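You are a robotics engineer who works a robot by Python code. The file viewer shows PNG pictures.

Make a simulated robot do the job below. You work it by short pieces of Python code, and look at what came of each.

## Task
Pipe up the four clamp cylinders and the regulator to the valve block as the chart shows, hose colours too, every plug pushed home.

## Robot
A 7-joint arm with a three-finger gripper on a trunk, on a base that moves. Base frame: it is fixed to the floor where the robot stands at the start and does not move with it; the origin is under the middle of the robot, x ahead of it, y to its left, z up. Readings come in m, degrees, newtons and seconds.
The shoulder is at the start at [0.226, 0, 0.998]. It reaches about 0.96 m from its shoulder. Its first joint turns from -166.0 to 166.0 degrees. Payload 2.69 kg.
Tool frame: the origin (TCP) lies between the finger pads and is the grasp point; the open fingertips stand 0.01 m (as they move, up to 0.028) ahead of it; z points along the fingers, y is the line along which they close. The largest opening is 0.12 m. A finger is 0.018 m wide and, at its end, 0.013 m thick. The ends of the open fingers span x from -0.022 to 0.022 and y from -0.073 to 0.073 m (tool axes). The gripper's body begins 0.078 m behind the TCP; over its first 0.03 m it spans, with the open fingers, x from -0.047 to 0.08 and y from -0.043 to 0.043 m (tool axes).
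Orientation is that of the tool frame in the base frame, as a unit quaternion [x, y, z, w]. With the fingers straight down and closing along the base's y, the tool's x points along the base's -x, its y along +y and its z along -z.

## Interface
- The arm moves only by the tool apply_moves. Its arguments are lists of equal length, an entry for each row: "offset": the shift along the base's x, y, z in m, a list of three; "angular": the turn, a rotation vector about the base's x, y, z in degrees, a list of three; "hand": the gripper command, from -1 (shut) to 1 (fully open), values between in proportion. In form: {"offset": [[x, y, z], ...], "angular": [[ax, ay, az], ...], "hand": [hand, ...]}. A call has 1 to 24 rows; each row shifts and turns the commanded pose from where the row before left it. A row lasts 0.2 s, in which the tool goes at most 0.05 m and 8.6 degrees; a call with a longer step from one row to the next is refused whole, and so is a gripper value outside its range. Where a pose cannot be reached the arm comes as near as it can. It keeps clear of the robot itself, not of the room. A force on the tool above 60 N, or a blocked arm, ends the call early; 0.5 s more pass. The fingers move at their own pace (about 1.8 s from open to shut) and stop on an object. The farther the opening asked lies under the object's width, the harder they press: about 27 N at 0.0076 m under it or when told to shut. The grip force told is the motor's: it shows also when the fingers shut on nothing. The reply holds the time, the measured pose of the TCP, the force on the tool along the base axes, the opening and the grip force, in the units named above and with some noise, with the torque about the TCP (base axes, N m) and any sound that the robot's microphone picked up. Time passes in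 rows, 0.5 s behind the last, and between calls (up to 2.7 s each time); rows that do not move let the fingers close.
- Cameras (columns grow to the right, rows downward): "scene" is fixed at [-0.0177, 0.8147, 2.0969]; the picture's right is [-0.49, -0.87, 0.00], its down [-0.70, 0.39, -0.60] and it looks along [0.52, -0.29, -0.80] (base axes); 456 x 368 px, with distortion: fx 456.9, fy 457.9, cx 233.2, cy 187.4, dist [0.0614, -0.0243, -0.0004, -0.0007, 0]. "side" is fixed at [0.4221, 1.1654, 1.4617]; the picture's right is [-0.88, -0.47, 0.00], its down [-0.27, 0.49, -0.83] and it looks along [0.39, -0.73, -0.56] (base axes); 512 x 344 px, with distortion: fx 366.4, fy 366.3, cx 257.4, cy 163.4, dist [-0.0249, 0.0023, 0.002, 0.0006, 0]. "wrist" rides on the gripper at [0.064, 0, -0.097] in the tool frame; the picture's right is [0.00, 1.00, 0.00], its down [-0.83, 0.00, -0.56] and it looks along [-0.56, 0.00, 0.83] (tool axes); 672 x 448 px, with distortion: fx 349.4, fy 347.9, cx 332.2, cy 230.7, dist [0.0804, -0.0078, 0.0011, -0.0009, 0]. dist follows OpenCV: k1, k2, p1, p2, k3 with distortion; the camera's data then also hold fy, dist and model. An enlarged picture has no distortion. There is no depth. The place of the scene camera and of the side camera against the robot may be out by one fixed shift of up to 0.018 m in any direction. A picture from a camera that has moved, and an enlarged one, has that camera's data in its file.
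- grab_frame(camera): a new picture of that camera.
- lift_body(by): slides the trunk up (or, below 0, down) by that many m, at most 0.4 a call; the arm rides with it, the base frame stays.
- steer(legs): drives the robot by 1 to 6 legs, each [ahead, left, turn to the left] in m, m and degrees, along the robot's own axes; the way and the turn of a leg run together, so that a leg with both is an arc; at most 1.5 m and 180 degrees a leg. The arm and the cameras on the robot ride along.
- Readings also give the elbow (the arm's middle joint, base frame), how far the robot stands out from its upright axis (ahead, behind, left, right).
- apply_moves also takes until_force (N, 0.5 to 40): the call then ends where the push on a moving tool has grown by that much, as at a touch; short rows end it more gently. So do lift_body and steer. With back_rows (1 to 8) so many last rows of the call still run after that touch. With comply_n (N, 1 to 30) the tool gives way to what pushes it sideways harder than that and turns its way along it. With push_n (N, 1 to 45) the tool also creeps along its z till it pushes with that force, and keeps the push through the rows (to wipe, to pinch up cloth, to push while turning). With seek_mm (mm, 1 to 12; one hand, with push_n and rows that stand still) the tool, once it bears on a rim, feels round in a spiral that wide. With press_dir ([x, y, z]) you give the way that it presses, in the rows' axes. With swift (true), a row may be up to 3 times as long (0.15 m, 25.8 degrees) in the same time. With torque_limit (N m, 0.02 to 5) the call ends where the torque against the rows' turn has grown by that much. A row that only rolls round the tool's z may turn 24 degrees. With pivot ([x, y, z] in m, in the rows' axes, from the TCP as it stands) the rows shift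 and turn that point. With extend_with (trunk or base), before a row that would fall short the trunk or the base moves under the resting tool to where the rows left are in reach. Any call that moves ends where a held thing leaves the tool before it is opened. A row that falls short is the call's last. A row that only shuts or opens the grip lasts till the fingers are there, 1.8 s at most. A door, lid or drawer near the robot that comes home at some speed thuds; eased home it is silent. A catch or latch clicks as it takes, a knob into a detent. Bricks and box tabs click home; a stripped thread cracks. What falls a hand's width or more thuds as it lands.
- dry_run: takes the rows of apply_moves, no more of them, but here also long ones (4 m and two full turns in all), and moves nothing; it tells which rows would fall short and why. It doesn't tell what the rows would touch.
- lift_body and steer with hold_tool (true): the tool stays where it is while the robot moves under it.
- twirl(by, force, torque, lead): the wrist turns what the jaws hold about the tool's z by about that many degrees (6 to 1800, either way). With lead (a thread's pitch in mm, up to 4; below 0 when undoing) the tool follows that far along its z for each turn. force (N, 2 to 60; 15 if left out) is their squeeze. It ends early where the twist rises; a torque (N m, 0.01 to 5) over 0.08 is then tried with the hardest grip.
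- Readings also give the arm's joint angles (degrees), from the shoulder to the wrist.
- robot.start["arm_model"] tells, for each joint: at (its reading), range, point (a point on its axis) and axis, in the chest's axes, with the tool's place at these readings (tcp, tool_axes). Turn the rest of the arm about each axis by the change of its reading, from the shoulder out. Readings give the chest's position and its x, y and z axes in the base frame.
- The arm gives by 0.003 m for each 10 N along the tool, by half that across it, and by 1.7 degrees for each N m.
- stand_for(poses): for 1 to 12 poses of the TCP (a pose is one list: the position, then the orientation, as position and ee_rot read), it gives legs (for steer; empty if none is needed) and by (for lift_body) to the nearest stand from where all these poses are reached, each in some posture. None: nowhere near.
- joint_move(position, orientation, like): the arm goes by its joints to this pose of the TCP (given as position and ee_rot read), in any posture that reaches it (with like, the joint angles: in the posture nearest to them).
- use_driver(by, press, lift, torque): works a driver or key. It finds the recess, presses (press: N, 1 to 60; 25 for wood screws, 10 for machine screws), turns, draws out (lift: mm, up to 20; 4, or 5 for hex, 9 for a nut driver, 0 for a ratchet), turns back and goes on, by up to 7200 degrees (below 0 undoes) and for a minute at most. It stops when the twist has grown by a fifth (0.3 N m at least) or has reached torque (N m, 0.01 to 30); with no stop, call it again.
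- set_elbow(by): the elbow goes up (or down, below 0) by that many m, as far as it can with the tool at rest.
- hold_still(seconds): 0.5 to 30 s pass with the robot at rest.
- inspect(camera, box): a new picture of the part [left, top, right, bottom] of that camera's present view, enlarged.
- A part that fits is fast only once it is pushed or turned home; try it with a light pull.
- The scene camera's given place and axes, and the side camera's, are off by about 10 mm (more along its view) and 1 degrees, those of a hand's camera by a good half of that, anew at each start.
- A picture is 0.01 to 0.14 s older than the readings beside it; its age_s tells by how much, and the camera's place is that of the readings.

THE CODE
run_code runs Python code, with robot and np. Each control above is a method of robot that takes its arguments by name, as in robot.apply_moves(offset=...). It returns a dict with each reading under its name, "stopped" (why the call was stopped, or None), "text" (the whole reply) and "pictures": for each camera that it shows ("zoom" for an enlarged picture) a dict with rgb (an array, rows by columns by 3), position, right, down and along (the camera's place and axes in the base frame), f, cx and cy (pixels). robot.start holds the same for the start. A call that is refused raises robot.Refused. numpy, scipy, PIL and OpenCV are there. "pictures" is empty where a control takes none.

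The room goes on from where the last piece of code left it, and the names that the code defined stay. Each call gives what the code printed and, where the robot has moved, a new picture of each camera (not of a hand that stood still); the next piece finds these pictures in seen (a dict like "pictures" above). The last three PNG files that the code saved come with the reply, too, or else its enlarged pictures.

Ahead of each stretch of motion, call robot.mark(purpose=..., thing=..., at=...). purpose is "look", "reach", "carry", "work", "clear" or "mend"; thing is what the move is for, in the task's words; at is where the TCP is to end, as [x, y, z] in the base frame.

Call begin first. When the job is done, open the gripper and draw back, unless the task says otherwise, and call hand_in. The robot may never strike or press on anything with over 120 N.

Request:
begin()

```text
The code runs in /workdir/runs/start0.
time: 0.0
position: [0.5184, 0.0922, 1.1438]
ee_rot: [0.001, 1.0, 0.0, 0.001]
contact_force: [1.3, -0.6, 0.4]
ft_torque: [0.0, 0.0, -0.04]
finger_gap: 0.1198
gripper_force: 0.2
joint angles: [50.4, 120.7, -46.5, 106.2, -43.6, 115.2, -100.7]
elbow: [0.4327, -0.2092, 1.2018]
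trunk travel left (down, up): [-0.575, 0.038]
robot x, y, heading: [0.0045, -0.0025, 0.1]
stands out: [0.565, 0.306, 0.306, 0.306]
chest position: [0.1257, -0.0011, 0.998]
chest axes: [[1.0, 0.0, 0.0], [0.0, 1.0, 0.0], [0.0, 0.0, 1.0]]
at 0 s; pictures: scene, wrist, side
```

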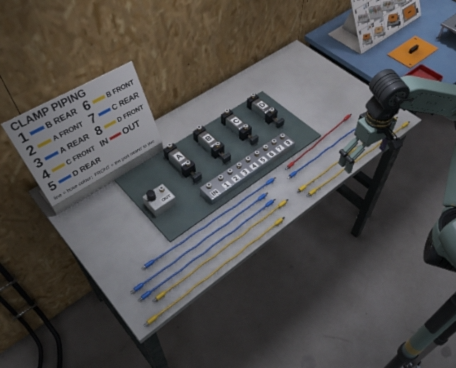

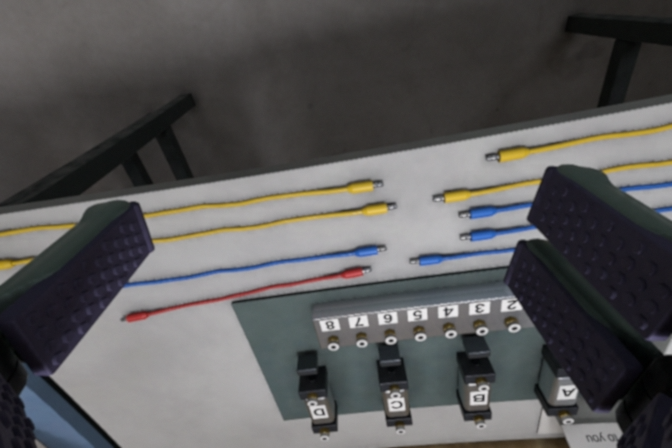

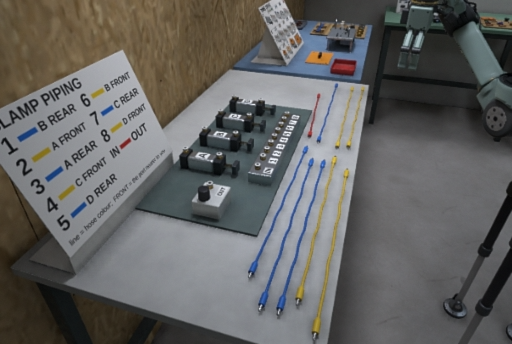

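```python
import cv2, json
from PIL import Image
print(robot.start.keys())
for k,v in robot.start.items():
    if k not in ('pictures','text'): print(k,v)
for c,p in robot.start['pictures'].items():
    print(c,{k:(v if k!='rgb' else v.shape) for k,v in p.items()})
r=robot.inspect(camera='scene',box=[0,55,170,215])
print(r['text'])
print({k:(v if k!='rgb' else v.shape) for k,v in r['pictures']['zoom'].items()})
r=robot.inspect(camera='side',box=[0,45,180,275])
r=robot.inspect(camera='scene',box=[130,85,310,235])
```

```text
dict_keys(['stopped', 'text', 'time', 'position', 'ee_rot', 'contact_force', 'ft_torque', 'finger_gap', 'gripper_force', 'joint angles', 'elbow', 'trunk travel left (down, up)', 'robot x, y, heading', 'stands out', 'chest position', 'chest axes', 'pictures', 'arm_model'])
stopped None
time 0.0
position [0.5184, 0.0922, 1.1438]
ee_rot [0.001, 1.0, 0.0, 0.001]
contact_force [1.3, -0.6, 0.4]
ft_torque [0.0, 0.0, -0.04]
finger_gap 0.1198
gripper_force 0.2
joint angles [50.4, 120.7, -46.5, 106.2, -43.6, 115.2, -100.7]
elbow [0.4327, -0.2092, 1.2018]
trunk travel left (down, up) [-0.575, 0.038]
robot x, y, heading [0.0045, -0.0025, 0.1]
stands out [0.565, 0.306, 0.306, 0.306]
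chest position [0.1257, -0.0011, 0.998]
chest axes [[1.0, 0.0, 0.0], [0.0, 1.0, 0.0], [0.0, 0.0, 1.0]]
arm_model {'at': [50.36, 120.75, -46.48, 106.19, -43.58, 115.16, -100.71], 'range': [[-164.0, 164.0], [-66.0, 124.0], [-147.0, 147.0], [2.0, 147.0], [-164.0, 164.0], [-115.0, 115.0], [-172.0, 172.0]], 'point': [[0.1, 0.0, 0.1], [0.1, 0.0, 0.0], [0.1592, -0.0715, 0.0552], [0.3092, -0.2124, 0.2049], [0.3503, -0.1251, 0.2771], [0.3914, 0.0925, 0.3814], [0.3914, 0.0926, 0.3114]], 'axis': [[0.0, 0.0, -1.0], [-0.77, -0.638, 0.0], [0.5483, -0.6618, 0.5113], [-0.7668, -0.1539, 0.6232], [0.1676, 0.8891, 0.4258], [-0.9826, 0.1856, -0.0008], [0.0009, 0.0005, -1.0]], 'slides': [False, False, False, False, False, False, False], 'tcp': [0.3916, 0.0927, 0.146], 'tool_axes': [[-1.0, -0.0002, -0.0009], [-0.0002, 1.0, 0.0005], [0.0009, 0.0005, -1.0]]}
scene {'position': array([-0.0177,  0.8147,  2.0969]), 'right': array([-0.4908, -0.8713,  0.    ]), 'down': array([-0.7   ,  0.3943, -0.5953]), 'along': array([ 0.5187, -0.2922, -0.8035]), 'f': 456.9, 'cx': 233.2, 'cy': 187.4, 'fy': 457.9, 'dist': array([ 0.0614, -0.0243, -0.0004, -0.0007,  0.    ]), 'model': 'radial', 'age_s': 0.02, 'rgb': (368, 456, 3)}
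wrist {'position': array([0.4527, 0.0911, 1.2407]), 'right': array([-0.0056,  1.    ,  0.002 ]), 'down': array([0.8298, 0.0036, 0.558 ]), 'along': array([ 0.558 ,  0.0049, -0.8298]), 'f': 349.4, 'cx': 332.2, 'cy': 230.7, 'fy': 347.9, 'dist': array([ 0.0804, -0.0078,  0.0011, -0.0009,  0.    ]), 'model': 'radial', 'age_s': 0.034, 'rgb': (448, 672, 3)}
side {'position': array([0.4221, 1.1654, 1.4617]), 'right': array([-0.88  , -0.4749,  0.    ]), 'down': array([-0.2661,  0.4931, -0.8283]), 'along': array([ 0.3933, -0.7289, -0.5603]), 'f': 366.4, 'cx': 257.4, 'cy': 163.4, 'fy': 366.3, 'dist': array([-0.0249,  0.0023,  0.002 ,  0.0006,  0.    ]), 'model': 'radial', 'age_s': 0.045, 'rgb': (344, 512, 3)}
2.35 times; it has an f, cx and cy of its own
{'position': array([-0.0177,  0.8147,  2.0969]), 'right': array([-0.4908, -0.8713,  0.    ]), 'down': array([-0.7   ,  0.3943, -0.5953]), 'along': array([ 0.5187, -0.2922, -0.8035]), 'f': 1071.9, 'cx': 541.0, 'cy': 307.8, 'age_s': 0.02, 'rgb': (373, 456, 3)}
at 0 s; pictures: 002_zoom.png, 003_zoom.png, 004_zoom.png
```

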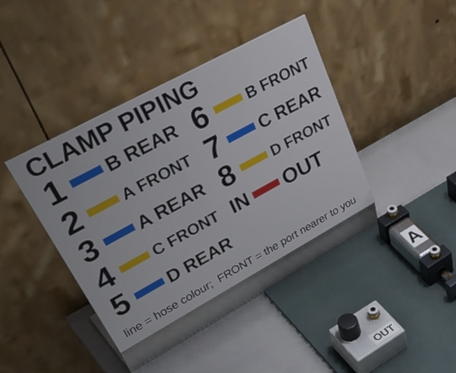

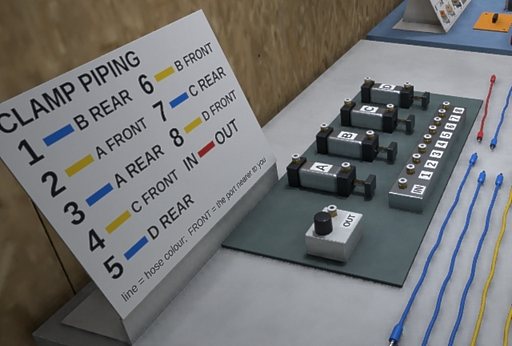

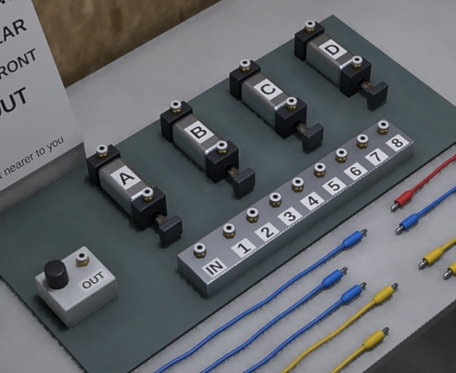

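```python
def sv(name,img,scale=1):
    im=Image.fromarray(np.asarray(img))
    if scale!=1: im=im.resize((int(im.width*scale),int(im.height*scale)),Image.LANCZOS)
    im.save(name)
Z={}
Z['w1']=robot.inspect(camera='wrist',box=[330,140,530,290])['pictures']['zoom']
Z['w2']=robot.inspect(camera='wrist',box=[280,280,530,448])['pictures']['zoom']
Z['s1']=robot.inspect(camera='side',box=[230,250,340,344])['pictures']['zoom']
for k in Z: sv(k+'.png',Z[k]['rgb'],1.5)
```

```text
at 0 s; pictures: w1.png, w2.png, s1.png
```

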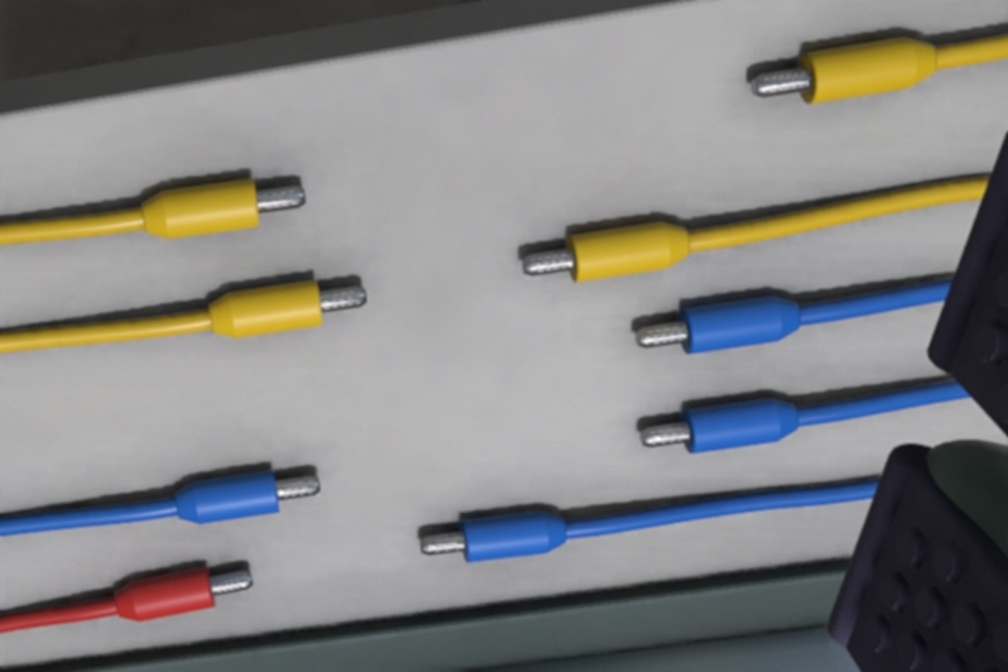

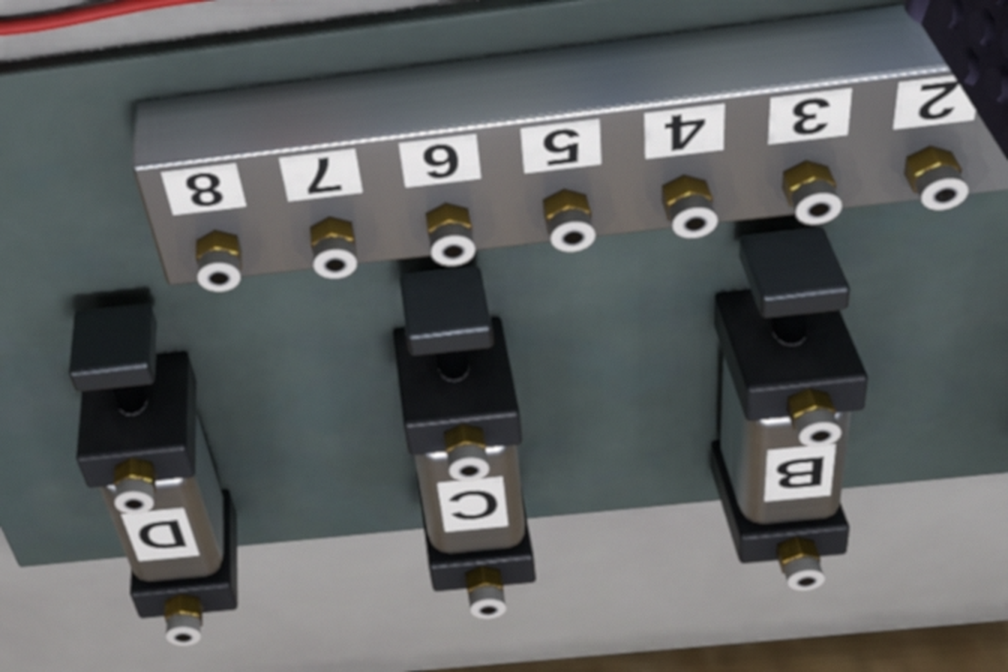

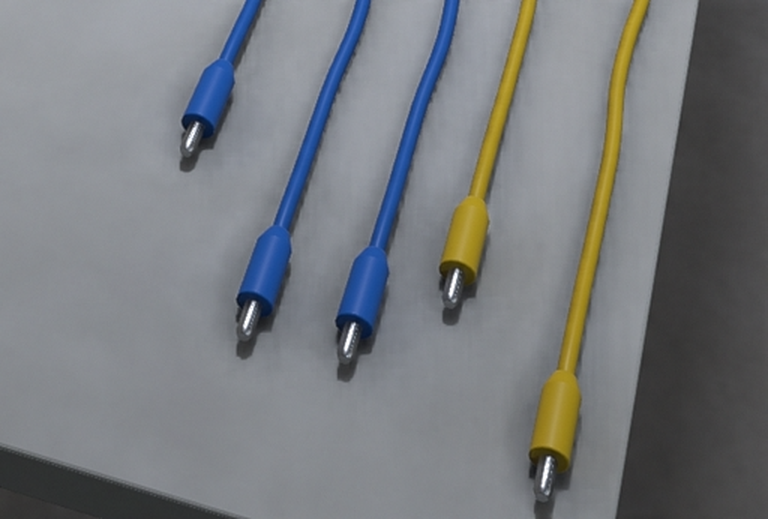

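```python
from scipy.spatial.transform import Rotation as Rot
from scipy.optimize import least_squares
def camR(p): return np.array([p['right'],p['down'],p['along']],float)
def K(p): return np.array([[p['f'],0,p['cx']],[0,p.get('fy',p['f']),p['cy']],[0,0,1.]])
def normpt(p,uv):
    d=p.get('dist',np.zeros(5))
    return cv2.undistortPoints(np.array(uv,float).reshape(-1,1,2),K(p),np.array(d,float)).reshape(-1,2)
def ray(p,uv):
    n=normpt(p,uv)[0]; d=camR(p).T@np.array([n[0],n[1],1.]); return np.array(p['position'],float),d/np.linalg.norm(d)
def proj(p,X):
    X=np.array(X,float).reshape(-1,3); Xc=(X-p['position'])@camR(p).T
    uv,_=cv2.projectPoints(Xc,np.zeros(3),np.zeros(3),K(p),np.array(p.get('dist',np.zeros(5)),float))
    return uv.reshape(-1,2)
def onz(p,uv,z):
    o,d=ray(p,uv); return o+d*(z-o[2])/d[2]
def tri(rs):
    A=np.zeros((3,3));b=np.zeros(3)
    for o,d in rs:
        M=np.eye(3)-np.outer(d,d);A+=M;b+=M@o
    X=np.linalg.solve(A,b); return X,[np.linalg.norm(np.cross(X-o,d)) for o,d in rs]
def zoom(cam,box): return robot.inspect(camera=cam,box=[int(b) for b in box])['pictures']['zoom']
Z['sc1']=zoom('scene',[135,135,240,220])
Z['sc2']=zoom('scene',[190,85,300,175])
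Z['si1']=zoom('side',[170,90,320,225])
for k in ['sc1','sc2','si1']: sv(k+'.png',Z[k]['rgb'],2); print(Z[k]['rgb'].shape,Z[k]['f'])
```

```text
(373, 456, 3) 1990.2
(373, 456, 3) 1894.6
(346, 512, 3) 935.1
at 0 s; pictures: sc1.png, sc2.png, si1.png
```

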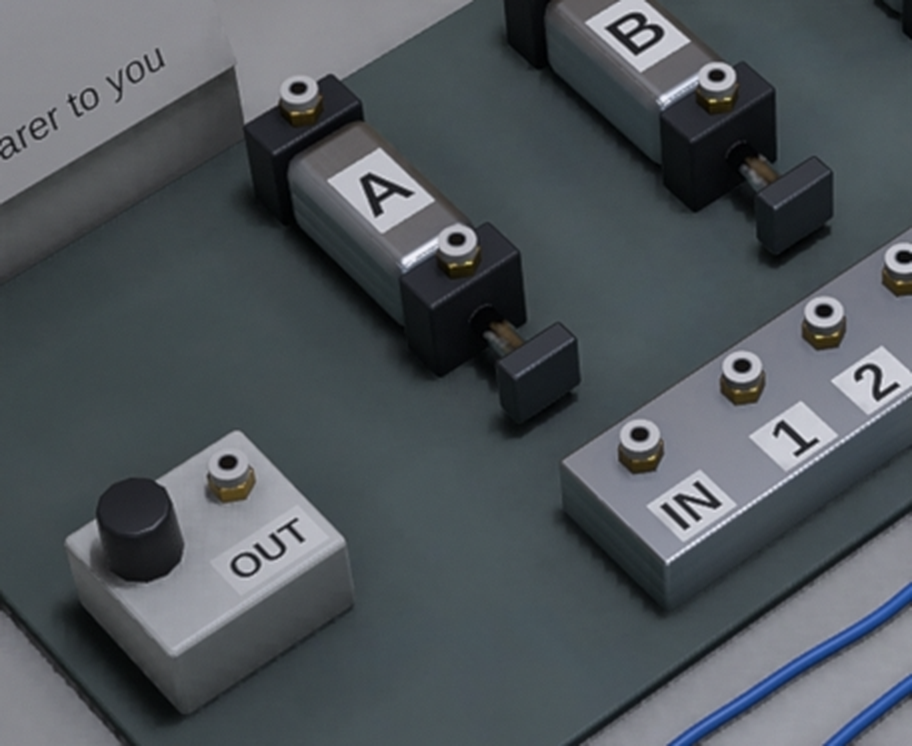

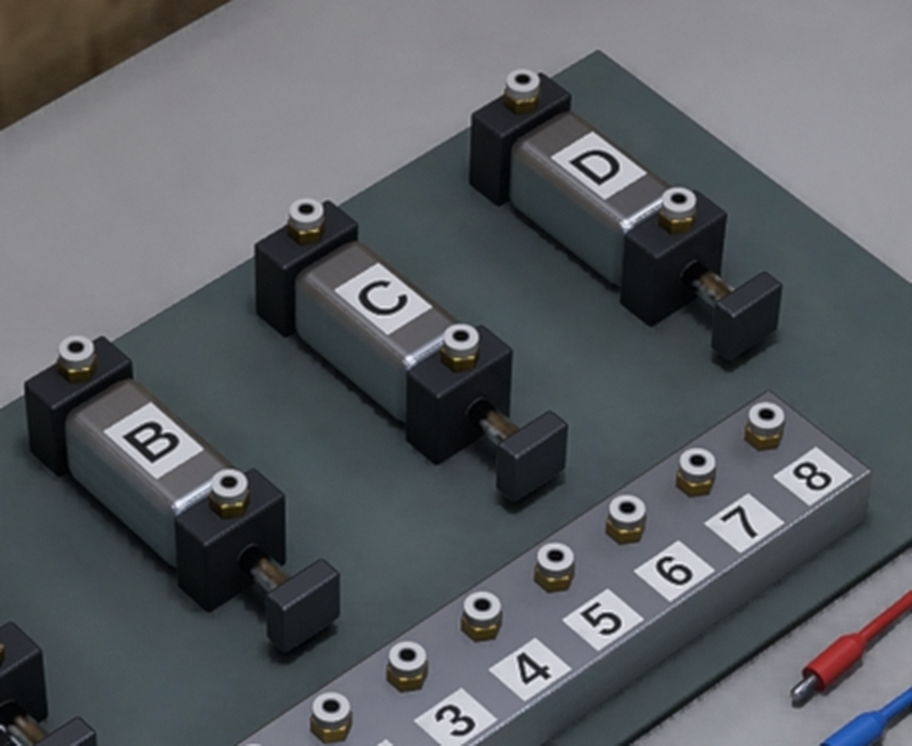

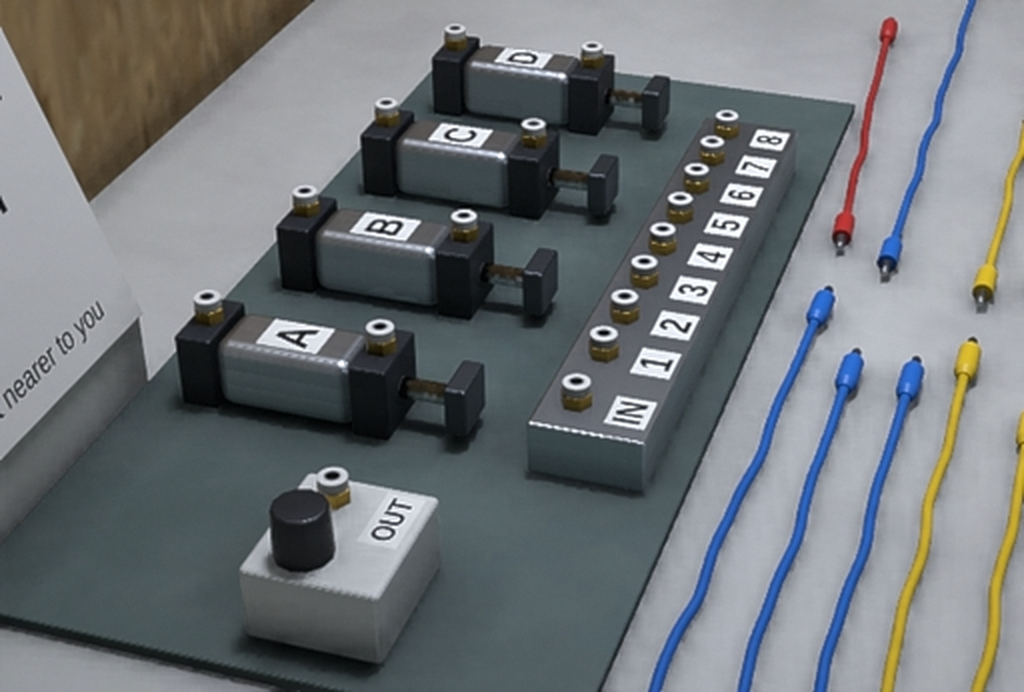

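```python
def ds(uv,s): return ((uv[0]+.5)/s-.5,(uv[1]+.5)/s-.5)
obs={}
def add(n,k,uv,s): obs.setdefault(n,[]).append((k,ds(uv,s)))
for n,uv in dict(AR=(299,88),AF=(457,238),BF=(716,74),OUT=(229,463),IN=(640,434),p1=(742,365),p2=(823,310)).items(): add(n,'sc1',uv,2)
for n,uv in dict(BR=(76,348),BF=(229,482),CR=(306,210),CF=(460,336),DR=(522,80),DF=(678,199),p2=(330,706),p3=(407,655),p4=(481,604),p5=(554,555),p6=(626,507),p7=(696,461),p8=(765,413)).items(): add(n,'sc2',uv,2)
for n,uv in dict(AR=(207,296),AF=(380,326),BR=(305,191),BF=(463,215),CR=(386,103),CF=(533,123),DR=(455,29),DF=(592,46),OUT=(332,475),IN=(576,381),p1=(603,334),p2=(624,296),p3=(644,261),p4=(662,229),p5=(679,198),p6=(696,169),p7=(712,141),p8=(727,116)).items(): add(n,'si1',uv,2)
for n,uv in dict(p8=(219,277),p7=(335,263),p6=(453,250),p5=(573,236),p4=(694,222),p3=(819,208),p2=(945,194),DF=(133,503),DR=(183,636),CF=(469,470),CR=(487,609),BF=(820,435),BR=(805,580)).items(): add(n,'w2',uv,1.5)
for n in obs:
    X,e=tri([ray(Z[k],uv) for k,uv in obs[n]]); X2,e2=tri([ray(Z[k],uv) for k,uv in obs[n] if k[0]=='s'])
    print(n,X.round(4),np.round(e,4),X2.round(4))
```

```text
AR [1.0155 0.4875 0.9181] [0.0042 0.0042] [1.0155 0.4875 0.9181]
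AF [0.9162 0.466  0.9165] [0.004 0.004] [0.9162 0.466  0.9165]
BF [0.9486 0.3322 0.9121] [0.0073 0.0081 0.0013 0.0142] [0.9403 0.3388 0.9154]
OUT [0.8642 0.5861 0.9134] [0.0051 0.0051] [0.8642 0.5861 0.9134]
IN [0.8082 0.4433 0.9016] [0.0041 0.0041] [0.8082 0.4433 0.9016]
p1 [0.8183 0.394  0.9007] [0.0036 0.0036] [0.8183 0.394  0.9007]
p2 [0.8308 0.3501 0.8988] [0.0064 0.0069 0.0017 0.012 ] [0.8245 0.3547 0.9012]
BR [1.0525 0.3499 0.9131] [0.0119 0.0016 0.0133] [1.0399 0.3606 0.9173]
CR [1.0782 0.2201 0.912 ] [0.0122 0.002  0.0139] [1.0652 0.2333 0.9165]
CF [0.976  0.2007 0.912 ] [0.011  0.0016 0.0122] [0.9653 0.2125 0.9162]
DR [1.1033 0.0905 0.9111] [0.0124 0.0025 0.0145] [1.0903 0.1062 0.9157]
DF [1.0014 0.0703 0.9107] [0.0115 0.0021 0.0131] [0.9901 0.0852 0.9154]
p3 [0.8404 0.3079 0.8995] [0.0092 0.0011 0.0098] [0.8329 0.3147 0.9021]
p4 [0.8491 0.2667 0.8984] [0.009  0.0015 0.0098] [0.8413 0.2744 0.9016]
p5 [0.8574 0.2257 0.898 ] [0.0091 0.0015 0.0098] [0.8493 0.2344 0.9016]
p6 [0.8654 0.1844 0.8976] [0.0092 0.0018 0.0102] [0.8568 0.1942 0.9016]
p7 [0.8732 0.1433 0.8972] [0.0098 0.0018 0.0104] [0.8639 0.1549 0.9022]
p8 [0.8816 0.1019 0.8966] [0.0094 0.0025 0.0108] [0.8725 0.1138 0.9012]
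at 0 s; pictures: none, as the robot has not moved
```

```python
Z['g1']=zoom('side',[385,0,485,80])
Z['g2']=zoom('scene',[325,85,415,185])
Z['g3']=zoom('wrist',[470,140,672,400])
for k in ['g1','g2','g3']: sv(k+'.png',Z[k]['rgb'],2 if k!='g3' else 1.5); print(Z[k]['rgb'].shape,Z[k]['f'])
```

```text
(346, 512, 3) 1534.7
(373, 456, 3) 1714.9
(448, 672, 3) 614.2
at 0 s; pictures: g1.png, g2.png, g3.png
```

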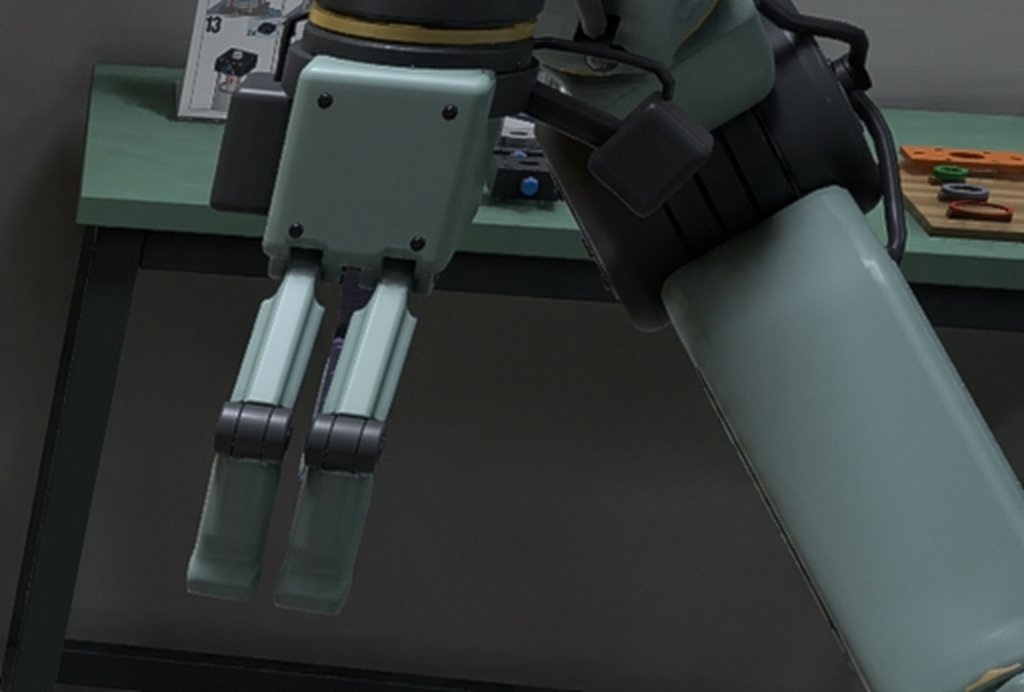

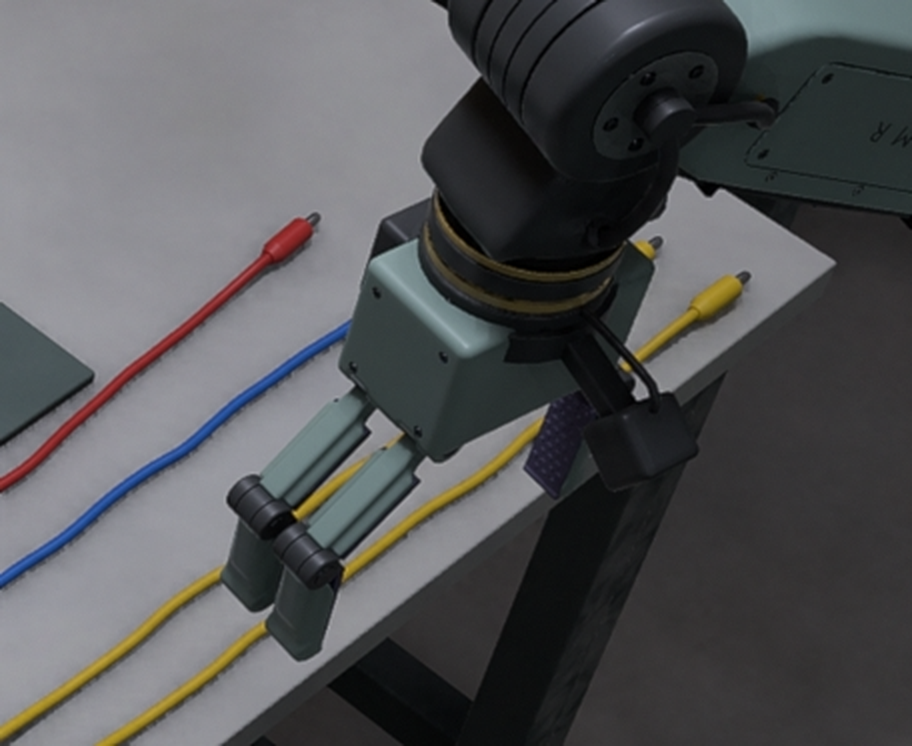

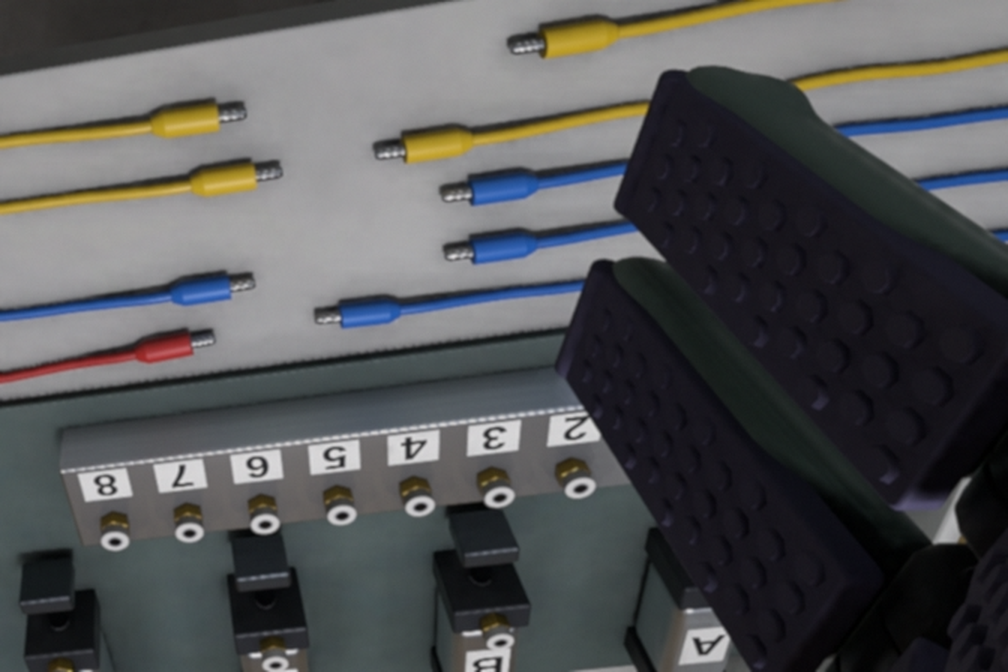

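```python
Z['h1']=zoom('scene',[115,245,205,335])
Z['h2']=zoom('scene',[250,150,340,235])
Z['h3']=zoom('side',[290,70,385,190])
for k in ['h1','h2','h3']: sv(k+'.png',Z[k]['rgb'],2); print(Z[k]['rgb'].shape,Z[k]['f'])
```

```text
(373, 456, 3) 1906.9
(373, 456, 3) 2007.3
(346, 512, 3) 1049.1
at 0 s; pictures: h1.png, h2.png, h3.png
```

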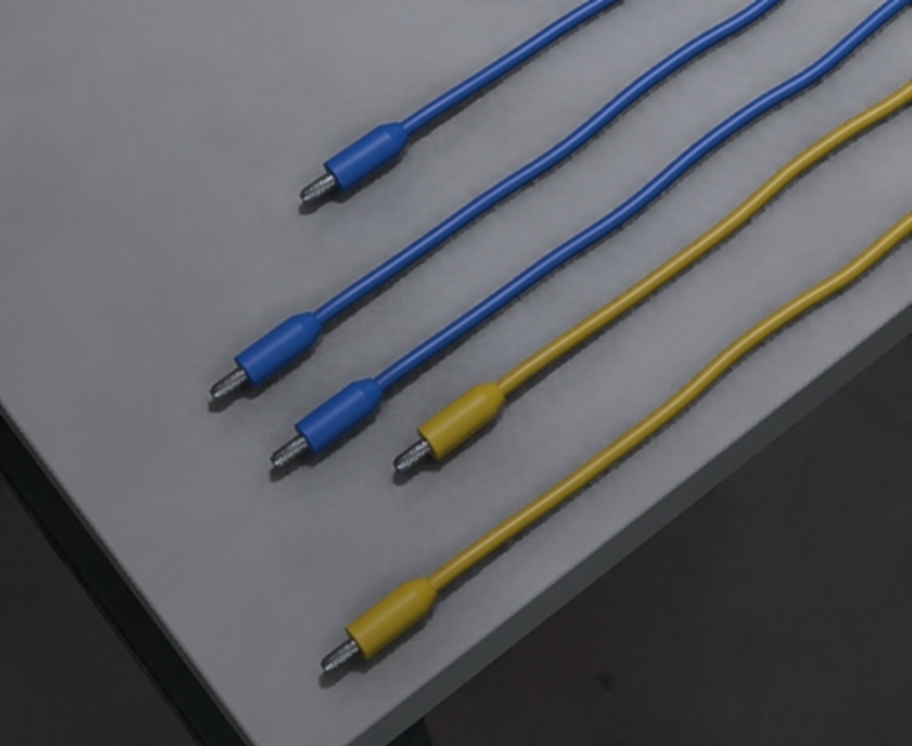

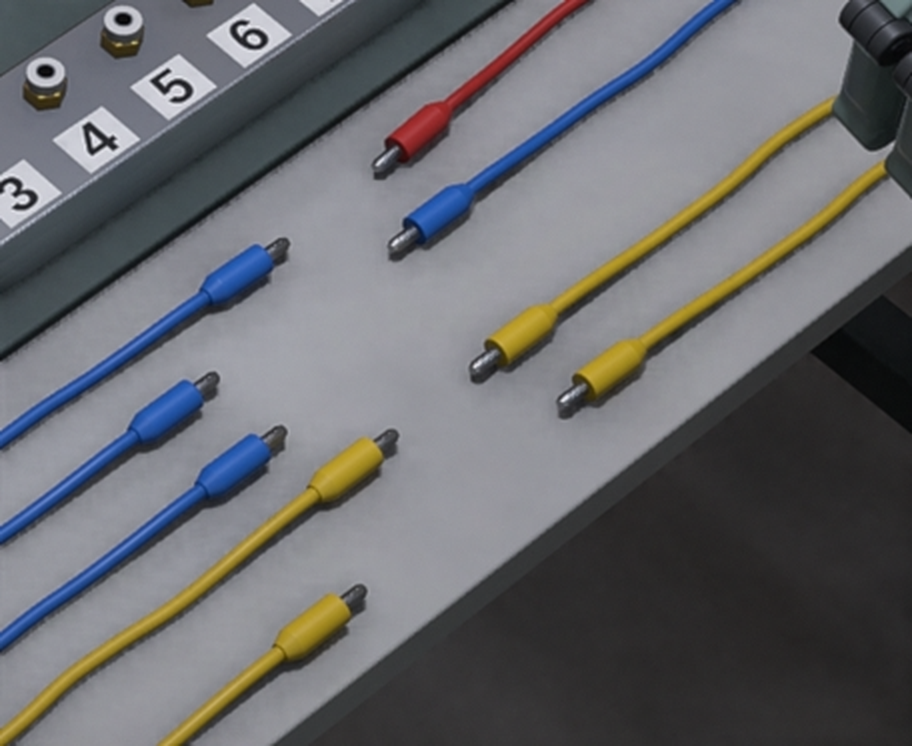

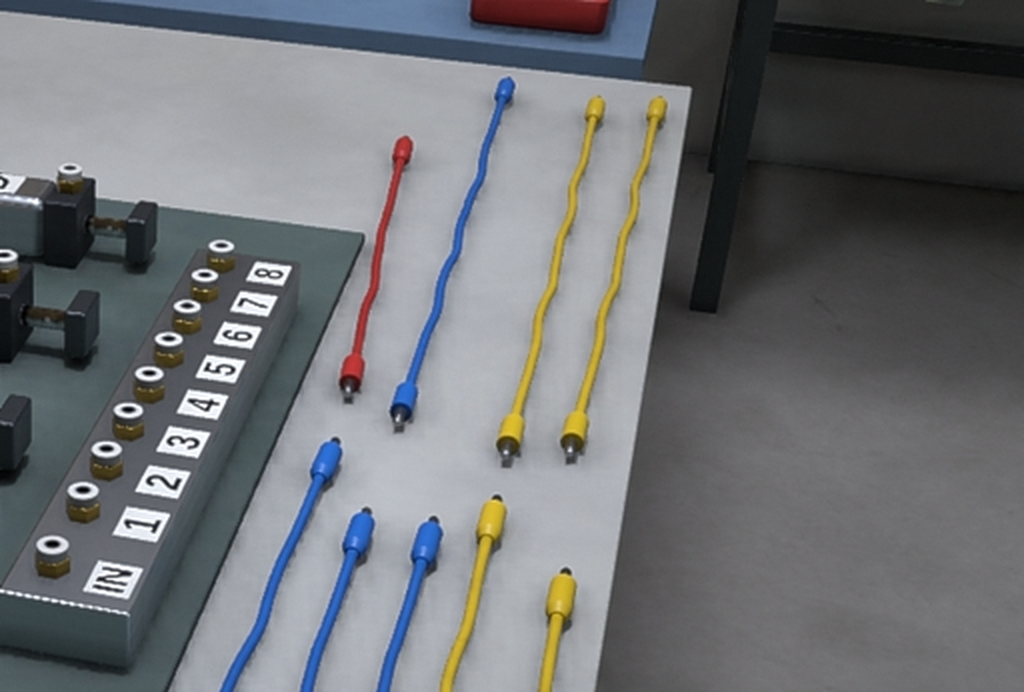

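```python
cam_of={k:{'w':'wrist','s':None}.get(k[0]) for k in Z}
cam_of.update(w1='wrist',w2='wrist',g3='wrist',s1='side',si1='side',g1='side',h3='side',sc1='scene',sc2='scene',g2='scene',h1='scene',h2='scene')
# plug tips (end of the metal)
for n,uv in dict(b1o=(302,197),b2o=(211,392),b3o=(272,462),y1o=(395,466),y2o=(323,666)).items(): add(n,'h1',uv,2)
for n,uv in dict(b1o=(186,153),b2o=(245,335),b3o=(346,358),y1o=(451,302),y2o=(542,496)).items(): add(n,'s1',uv,1.5)
for n,uv in dict(b1i=(288,242),b2i=(218,376),b3i=(286,430),y1i=(397,433),y2i=(365,590),ri=(375,168),b4i=(390,249),y3i=(472,373),y4i=(559,407)).items(): add(n,'h2',uv,2)
for n,uv in dict(b1i=(420,544),b2i=(640,437),b3i=(635,337),y1i=(522,265),y2i=(751,86),ri=(252,578),b4i=(319,484),y3i=(367,296),y4i=(305,194)).items(): add(n,'w1',uv,1.5)
for n,uv in dict(ri=(348,394),b4i=(399,422),y3i=(507,456),y4i=(571,453)).items(): add(n,'h3',uv,2)
for n,uv in dict(ro=(319,215),y3o=(662,240),y4o=(750,275),tc=(836,263),bc=(94,377)).items(): add(n,'g2',uv,2)
for n,uv in dict(ro=(405,136),y3o=(599,96),y4o=(660,96),tc=(691,87),bc=(364,234)).items(): add(n,'h3',uv,2)
add('bc','g3',(-1,-1),1); obs['bc'].pop()
def corr(p,cam,c):
    # returns position, R (rows right,down,along) with the fitted mount error
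    R=camR(p); U,_,Vt=np.linalg.svd(R); R=U@Vt
    if cam=='wrist':
        return np.array(p['position'])+R.T@c[:3], Rot.from_rotvec(c[3:]).as_matrix()@R
    return np.array(p['position'])+c[:3], Rot.from_rotvec(c[3:]).as_matrix()@R
CAL={k:np.zeros(6) for k in ('scene','side','wrist')}
def fix(p,cam):
    q=dict(p); o,R=corr(p,cam,CAL[cam]); q['position']=o; q['right'],q['down'],q['along']=R; return q
ports=['IN']+['p%d'%i for i in range(1,9)]+['AF','BF','CF','DF','AR','BR','CR','DR','OUT']
def BA(verbose=True,extra=None):
    names=[n for n in obs if len(obs[n])>1]
    X0=np.array([tri([ray(Z[k],uv) for k,uv in obs[n]])[0] for n in names])
    NO={n:[(k,normpt(Z[k],uv)[0]) for k,uv in obs[n]] for n in names}
    cams=['scene','side','wrist']
    wk=sorted({k for n in names for k,_ in obs[n] if cam_of[k]=='wrist'})
    def res(x):
        c={cams[i]:x[6*i:6*i+6] for i in range(3)}; X=x[18:].reshape(-1,3); r=[]
        P={k:corr(Z[k],cam_of[k],c[cam_of[k]]) for k in {k for n in names for k,_ in obs[n]}}
        for i,n in enumerate(names):
            for k,nn in NO[n]:
                o,R=P[k]; Xc=R@(X[i]-o); s=0.0006 if cam_of[k]!='wrist' else 0.0015
                r+=list((Xc[:2]/Xc[2]-nn)/s)
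        for k in cams:
            sp,sr=(0.012,0.012) if k!='wrist' else (0.004,0.007)
            r+=list(c[k][:3]/sp)+list(c[k][3:]/sr)
        D=dict(zip(names,X))
        for grp in (ports[:9],ports[9:17],[n for n in names if n[-1] in 'io' and len(n)<=3]):
            z=np.array([D[n][2] for n in grp if n in D]); r+=list((z-z.mean())/0.0004)
        if extra: r+=list(extra(D,c))
        return np.array(r)
    s=least_squares(res,np.r_[np.concatenate([CAL[k] for k in cams]),X0.ravel()],loss='soft_l1',x_scale=0.01)
    for i,k in enumerate(cams): CAL[k]=s.x[6*i:6*i+6]
    PT=dict(zip(names,s.x[18:].reshape(-1,3)))
    if verbose:
        print('cost',s.cost,len(s.fun))
        for k in cams: print(k,(CAL[k][:3]*1000).round(1),np.degrees(CAL[k][3:]).round(2))
    return PT
PT=BA()
for n in PT: print(n,PT[n].round(4))
for h in ['b1','b2','b3','y1','y2','r','y3','y4']: print(h,np.linalg.norm(PT[h+'i']-PT[h+'o']).round(3))
def meas(k,uv,s,z): return onz(fix(Z[k],cam_of[k]),ds(uv,s),z)
zt=PT['y1i'][2]
for uv in [(522,265),(572,258),(665,245),(690,241),(620,226),(628,276)]: print(meas('w1',uv,1.5,zt).round(4))
```

```text
cost 9.105150079972892 238
scene [1.3 6.3 5.2] [-0.54 -0.57 -0.43]
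side [-2.5 -8.7 -1.2] [-0.56 -0.04 -0.16]
wrist [ 0.2 -0.1  0.4] [-0.19 -0.02  0.39]
AR [1.0219 0.4699 0.9249]
AF [0.9202 0.4507 0.9249]
BF [0.9449 0.3227 0.9249]
OUT [0.8684 0.5719 0.9215]
IN [0.8107 0.4301 0.9111]
p1 [0.8202 0.3811 0.9111]
p2 [0.8279 0.3407 0.9112]
BR [1.0461 0.3418 0.9249]
CR [1.071  0.2133 0.9249]
CF [0.9693 0.1943 0.9249]
DR [1.0955 0.085  0.9248]
DF [0.9938 0.0656 0.9248]
p3 [0.8354 0.3001 0.9113]
p4 [0.8435 0.2595 0.9111]
p5 [0.8514 0.2192 0.9111]
p6 [0.859  0.1786 0.9112]
p7 [0.8665 0.138  0.9112]
p8 [0.8743 0.0975 0.9111]
b1o [0.6654 0.7374 0.8635]
b2o [0.6112 0.7938 0.8636]
b3o [0.5775 0.7856 0.8636]
y1o [0.5552 0.7496 0.8636]
y2o [0.503  0.7997 0.8635]
b1i [0.7543 0.2    0.8636]
b2i [0.7132 0.2591 0.8636]
b3i [0.679  0.2504 0.8636]
y1i [0.6566 0.2148 0.8636]
y2i [0.6042 0.2645 0.8635]
ri [0.7684 0.1494 0.8635]
b4i [0.7314 0.1667 0.8636]
y3i [0.6662 0.1736 0.8636]
y4i [0.636  0.1538 0.8635]
ro [ 0.8711 -0.2236  0.8635]
y3o [ 0.7688 -0.3647  0.8636]
y4o [ 0.7279 -0.3863  0.8636]
tc [ 0.7166 -0.4386  0.8551]
bc [ 0.8372 -0.0545  0.8634]
b1 0.545
b2 0.544
b3 0.545
y1 0.544
y2 0.545
r 0.387
y3 0.548
y4 0.548
[0.6566 0.2148 0.8636]
[0.6542 0.2281 0.8636]
[0.65   0.2525 0.8636]
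[0.6487 0.259  0.8636]
[0.6444 0.2391 0.8636]
[0.6596 0.2444 0.8636]
at 0 s; pictures: none, as the robot has not moved
```

```python
AM=robot.start['arm_model']; q0=np.array(AM['at']); QR=np.array(AM['range'])
AP=np.array(AM['point']); AX=np.array(AM['axis']); AX/=np.linalg.norm(AX,axis=1)[:,None]
T0=np.array(AM['tcp']); R0=Rot.from_matrix(np.array(AM['tool_axes']).T).as_matrix()
def rodr(a,t):
    Kx=np.array([[0,-a[2],a[1]],[a[2],0,-a[0]],[-a[1],a[0],0]]); return np.eye(3)+np.sin(t)*Kx+(1-np.cos(t))*Kx@Kx
def fk(q,chest):
    # chest=(pos,yaw deg)
    R=rodr([0,0,1],np.radians(chest[1])); t=np.array(chest[0],float); pts=[];axs=[]
    for i in range(7):
        pts.append(R@AP[i]+t); axs.append(R@AX[i])
        Ri=rodr(AX[i],np.radians(q[i]-q0[i])); t=t+R@(AP[i]-Ri@AP[i]); R=R@Ri
    p=R@T0+t; J=np.array([np.r_[np.cross(a,p-o),a] for a,o in zip(axs,pts)]).T
    return p,R@R0,J,pts
mid=QR.mean(1); half=(QR[:,1]-QR[:,0])/2
def ik(p,R,q,chest,n=40,null=0.3):
    q=np.array(q,float)
    for it in range(n):
        pp,RR,J,pts=fk(q,chest); e=np.r_[p-pp,Rot.from_matrix(R@RR.T).as_rotvec()*0.3]; J=J.copy(); J[3:]*=0.3
        Ji=J.T@np.linalg.inv(J@J.T+1e-5*np.eye(6)); x=(q-mid)/half
        g=-x**7*null*(it<n-6)
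        dq=Ji@e+(np.eye(7)-Ji@J)@g*0.2; m=np.abs(dq).max()
        if m>0.3: dq*=0.3/m
        q=np.clip(q+np.degrees(dq),QR[:,0],QR[:,1])
    pp,RR,J,pts=fk(q,chest)
    return q,np.linalg.norm(p-pp)+0.3*Rot.from_matrix(R@RR.T).magnitude(),pts
Vb=PT['IN']-PT['p8']; Vb[2]=0; Vb/=np.linalg.norm(Vb); Ub=np.array([Vb[1],-Vb[0],0]); AZ=np.degrees(np.arctan2(Ub[1],Ub[0])); print('bench az',AZ)
UP=np.array([0,0,1.])
for n in ports+['b1i','b2i','b3i','y1i','y2i','ri','b4i','y3i','y4i','b1o','y2o','ro','y4o','tc','bc']: print(n,(((PT[n]-PT['IN'])@Ub).round(4),((PT[n]-PT['IN'])@Vb).round(4)),end='; ')
def dirv(az): return np.array([np.cos(np.radians(az)),np.sin(np.radians(az)),0])
PHI=22.
def Rgrasp(a,n,phi=None):
    # a: plug axis toward the tip, n: direction from the hand toward the plug, across the axis
    f=np.radians(PHI if phi is None else phi); z=np.sin(f)*a+np.cos(f)*n; x=-np.cos(f)*a+np.sin(f)*n
    return np.array([x,np.cross(z,x),z]).T
def Rpick(az,phi=None): return Rgrasp(dirv(az),-UP,phi)
def Rins(az,phi=None): return Rgrasp(-UP,dirv(az),phi)
def allsol(p,R,chest,N=14,seed=0):
    rs=np.random.RandomState(seed); out=[]
    for i in range(N):
        q,e,pts=ik(p,R,mid+half*rs.uniform(-.9,.9,7),chest,60)
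        if e<1e-3 and not any(np.abs(q-o[0]).max()<25 for o in out): out.append((q,pts[3]))
    return out
chest=([0.24,0.03,1.0],AZ)
print()
for nm,p,R in [('pickL inner',PT['b1i']+[0,.03,.02],Rpick(AZ-90)),('ins p3',PT['p3']+[-.02,0,.03],Rins(AZ)),('pickL outer',PT['b1o']+[0,-.1,.02],Rpick(AZ+90)),('ins BR',PT['BR']+[0,0,.03],Rins(AZ+60)),('pickR inner',PT['b4i']+[0,-.03,.02],Rpick(AZ+90)),('pickR outer',PT['y3o']+[0,.1,.02],Rpick(AZ-90))]:
    print(nm)
    for q,el in allsol(p,R,chest,30): print('   ',q.round(0),el.round(2))
```

```text
bench az 10.81855445948152
IN (np.float64(0.0), np.float64(0.0)); p1 (np.float64(0.0001), np.float64(-0.0499)); p2 (np.float64(0.0), np.float64(-0.091)); p3 (np.float64(-0.0002), np.float64(-0.1323)); p4 (np.float64(0.0001), np.float64(-0.1736)); p5 (np.float64(0.0003), np.float64(-0.2148)); p6 (np.float64(0.0001), np.float64(-0.2561)); p7 (np.float64(-0.0001), np.float64(-0.2973)); p8 (np.float64(-0.0), np.float64(-0.3386)); AF (np.float64(0.1113), np.float64(-0.0002)); BF (np.float64(0.1116), np.float64(-0.1307)); CF (np.float64(0.1115), np.float64(-0.2613)); DF (np.float64(0.1114), np.float64(-0.3924)); AR (np.float64(0.2149), np.float64(-0.0005)); BR (np.float64(0.2146), np.float64(-0.1309)); CR (np.float64(0.2149), np.float64(-0.2617)); DR (np.float64(0.2149), np.float64(-0.3923)); OUT (np.float64(0.0833), np.float64(0.1284)); b1i (np.float64(-0.0987), np.float64(-0.2154)); b2i (np.float64(-0.1279), np.float64(-0.1497)); b3i (np.float64(-0.1631), np.float64(-0.1517)); y1i (np.float64(-0.1918), np.float64(-0.1825)); y2i (np.float64(-0.234), np.float64(-0.1239)); ri (np.float64(-0.0942), np.float64(-0.2678)); b4i (np.float64(-0.1274), np.float64(-0.2438)); y3i (np.float64(-0.1901), np.float64(-0.2248)); y4i (np.float64(-0.2235), np.float64(-0.2386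)); b1o (np.float64(-0.0851), np.float64(0.3292)); y2o (np.float64(-0.2328), np.float64(0.4209)); ro (np.float64(-0.0634), np.float64(-0.6533)); y4o (np.float64(-0.2346), np.float64(-0.7863)); tc (np.float64(-0.2555), np.float64(-0.8355)); bc (np.float64(-0.065), np.float64(-0.4809)); 
pickL inner
    [ -78.  108.   88.  106.   52.   77. -115.] [0.38 0.39 1.11]
    [ 31. 115. -94. 106. -74. 101. -19.] [ 0.66 -0.03  1.15]
    [ -73.   86.   71.  106. -109.  -97.   54.] [0.41 0.4  0.98]
    [ -70.   76.   63.  106.   78.  107. -129.] [0.43 0.39 0.93]
ins p3
    [  40.   95.  -87.  135. -152.   95.   93.] [ 0.67 -0.1   1.03]
    [ 40. 106. -91. 135.  33. -89. -78.] [ 0.66 -0.09  1.1 ]
    [-96. 109.  92. 136. -29. -36.  94.] [0.27 0.38 1.12]
    [  26.   48.  -60.  135.   -3. -106. -135.] [0.62 0.01 0.77]
    [ -11.   29.  -19.  135.  -21. -100. -164.] [0.52 0.13 0.7 ]
    [-65.  35.  41. 135. 145.  86.  -9.] [0.42 0.26 0.72]
    [ -8.  29. -22. 135. 159. 100.  17.] [0.53 0.13 0.7 ]
    [-148.  -57.  112.  136.    5. -106. -124.] [ 0.64 -0.03  0.82]
    [-88.  58.  69. 135. 139.  68. -32.] [0.32 0.36 0.82]
    [  93.  -57. -112.  135.  -41.  -69.  148.] [0.33 0.36 0.82]
    [-31.  27.   3. 135. 153.  96.   7.] [0.49 0.18 0.7 ]
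pickL outer
    [-13.  80. -60.  74.  75. -94.  -9.] [0.65 0.22 0.96]
    [ -11.  118. -114.   74.  -49.   57.  163.] [0.63 0.2  1.16]
    [-79. 117. 112.  74.  79.  74.  99.] [0.37 0.37 1.15]
    [-82. 107.  97.  74. -86. -85. -82.] [0.36 0.4  1.1 ]
    [ -80.   88.   71.   74.  -60. -103.  -77.] [0.37 0.41 1.  ]
    [-79.  84.  66.  74. 125. 107. 106.] [0.37 0.41 0.98]
ins BR
    [  20.   65.  -32.   66. -101.   69.  -40.] [0.68 0.01 0.88]
    [-26.  77.  62.  66.   4. -99. 107.] [0.64 0.23 0.94]
    [  34.  107. -111.   66.    1.   34.  -76.] [ 0.67 -0.06  1.09]
    [  1.  61.   3.  66.  54. -85. 133.] [0.67 0.1  0.86]
    [  28.  117. -130.   66. -147.  -37.   86.] [ 0.66 -0.02  1.14]
    [   2.   61.    2.   66. -125.   84.  -47.] [0.67 0.1  0.86]
    [ 32.  78. -63.  66. 107. -52. 139.] [ 0.68 -0.05  0.94]
    [ 34.  82. -70.  66. -65.  48. -43.] [ 0.68 -0.06  0.96]
    [-29. 104. 105.  66. 139.  91. -98.] [0.63 0.25 1.08]
    [-30.  97.  95.  66. -31. -95.  87.] [0.63 0.25 1.04]
pickR inner
    [ 73. 111. -86. 120. -53.  68. 132.] [ 0.52 -0.23  1.13]
    [ 67.  82. -69. 120. 107. -94. -35.] [ 0.57 -0.23  0.96]
    [ -52.  114.   87.  120. -103. -101. -156.] [0.52 0.33 1.15]
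    [-52. 109.  84. 120.  79. 106.  23.] [0.53 0.33 1.12]
    [ 61.  71. -60. 120. -80. 106. 148.] [ 0.58 -0.2   0.9 ]
pickR outer
    [ 95. 109. -89. 107. -93.  90. -77.] [ 0.41 -0.29  1.12]
    [ -8.  77.  64. 107. -83. -96.  -4.] [0.68 0.14 0.94]
    [  92.   89.  -74.  107.   71. -110.   99.] [ 0.43 -0.3   1.  ]
at 0 s; pictures: none, as the robot has not moved
```

```python
from scipy.interpolate import PchipInterpolator
def B(u,v,z): 
    p=PT['IN']+u*Ub+v*Vb; return np.array([p[0],p[1],z])
def uvz(p): return np.array([(p-PT['IN'])@Ub,(p-PT['IN'])@Vb,p[2]]).round(4)
ZT=0.027; HH=0.0075
def tool_plug(phi=None,s=0.032):
    f=np.radians(PHI if phi is None else phi); a=np.array([-np.cos(f),0,np.sin(f)]); n=np.array([np.sin(f),0,np.cos(f)])
    return np.array([0.022,0,ZT])-HH*n+s*a,a,n
S_T,A_T,N_T=tool_plug()
def Rhb(h,b):
    # h: bench-relative azimuth of the hand, b: 0 plug flat .. 90 plug upright
    d=dirv(AZ+h); c,s=np.cos(np.radians(b)),np.sin(np.radians(b))
    return Rgrasp(-c*d-s*UP,-c*UP+s*d)
def pose(w):
    R=Rhb(w[3],w[4]); return np.array(w[:3])-R@S_T,R
def hb_of(p,R,href=0):
    y=R[:,1]; d=np.array([-y[1],y[0],0]); 
    if (Rhb(np.degrees(np.arctan2(d[1],d[0]))-AZ,0)[:,1]@y)<0: d=-d
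    d/=np.linalg.norm(d); h=np.degrees(np.arctan2(d[1],d[0]))-AZ; h=(h-href+180)%360-180+href
    a=R@A_T; b=np.degrees(np.arctan2(-a[2],-a@d)); return np.r_[p+R@S_T,h,b]
def spline(ws,dl=0.044,da=8.0,nmin=1):
    ws=np.array(ws,float); P=[pose(w) for w in ws]
    seg=[max(np.linalg.norm(P[i+1][0]-P[i][0])/dl,np.hypot(*(ws[i+1,3:5]-ws[i,3:5]))/da,1e-3) for i in range(len(ws)-1)]
    t=np.r_[0,np.cumsum(seg)]; f=PchipInterpolator(t,ws); tt=np.linspace(0,t[-1],400); W=f(tt); P=[pose(w) for w in W]
    c=np.r_[0,np.cumsum([max(np.linalg.norm(P[i+1][0]-P[i][0])/dl,np.degrees(Rot.from_matrix(P[i+1][1]@P[i][1].T).magnitude())/da,1e-9) for i in range(len(P)-1)])]
    n=max(int(np.ceil(c[-1])),nmin); return f(np.interp(np.linspace(0,c[-1],n+1)[1:],c,tt))
def simpath(W,q,chest,tag=''):
    Q=[];E=[];EL=[]
    for w in W:
        p,R=pose(w); q,e,pts=ik(p,R,q,chest,12,0.5); Q.append(q);E.append(e);EL.append(pts[3])
    Q=np.array(Q); print(tag,len(W),'err %.4f'%max(E),'q',Q[-1].round(0),'minmarg',np.minimum(Q-QR[:,0],QR[:,1]-Q).min(0).round(0),'elbow zmin %.2f'%min(e[2] for e in EL),'maxstep',np.abs(np.diff(Q,axis=0)).max().round(0)); return q
chest=([0.25,0.075,1.0],0)
q=np.array(robot.start['joint angles']); w0=hb_of(np.array(robot.start['position'])+[.124,.076,0],Rot.from_quat(robot.start['ee_rot']).as_matrix(),180); print(w0)
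W=lambda u,v,z,h,b: np.r_[B(u,v,z),h,b]
a=W(-.0987,-.202,.864,90,0); b=W(0,-.132,.912,0,90); c=W(-.085,.28,.864,-90,0); d=W(.215,0,.925,-295,90)
q=simpath(spline([w0,a+[0,0,.05,0,0],a]),q,chest,'pick')
q=simpath(spline([a,a+[0,0,.05,0,0],b+[-.02,0,.06,10,-10],b]),q,chest,'ins')
q=simpath(spline([b,W(-.08,-.132,.96,0,90),W(-.15,.1,1.0,-45,40),c+[0,0,.05,0,0],c]),q,chest,'pick2')
q=simpath(spline([c,c+[0,0,.05,0,0],W(.05,.1,1.05,-200,30),d+[0,0,.06,0,0],d]),q,chest,'ins2')
d[3]+=360;a=W(-.234,-.11,.864,90,0)
q=simpath(spline([d,W(.17,-.1,.98,65,90),W(-.05,-.25,1.05,80,40),a+[0,0,.05,0,0],a]),q,chest,'pick')
```

```text
[6.52943458e-01 1.68178977e-01 1.11178749e+00 1.69066854e+02
 2.18854086e+01]
pick 13 err 0.0000 q [ 25. 113. -89. 111. -74. 103. -17.] minmarg [113.   0.  58.  36.  90.   1.  77.] elbow zmin 1.14 maxstep 8.0
ins 18 err 0.0000 q [  35.  102.  -90.  141. -150.   91.  101.] minmarg [118.   7.  57.   6.  14.   8.  71.] elbow zmin 1.08 maxstep 14.0
pick2 20 err 0.0494 q [-19. 103. -91.  73. -73.  71. 170.] minmarg [128.   1.  56.   0.  20.   2.   2.] elbow zmin 1.08 maxstep 14.0
ins2 32 err 0.6801 q [  -1.  124. -147.   76.   77.   40.  172.] minmarg [120.   0.   0.   0.  87.   0.   0.] elbow zmin 1.06 maxstep 31.0
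pick 19 err 1.0185 q [164.  59.  66. 145.  51.  97. 172.] minmarg [ 0.  0.  0.  2. 87. 18.  0.] elbow zmin 0.83 maxstep 71.0
at 0 s; pictures: none, as the robot has not moved
```

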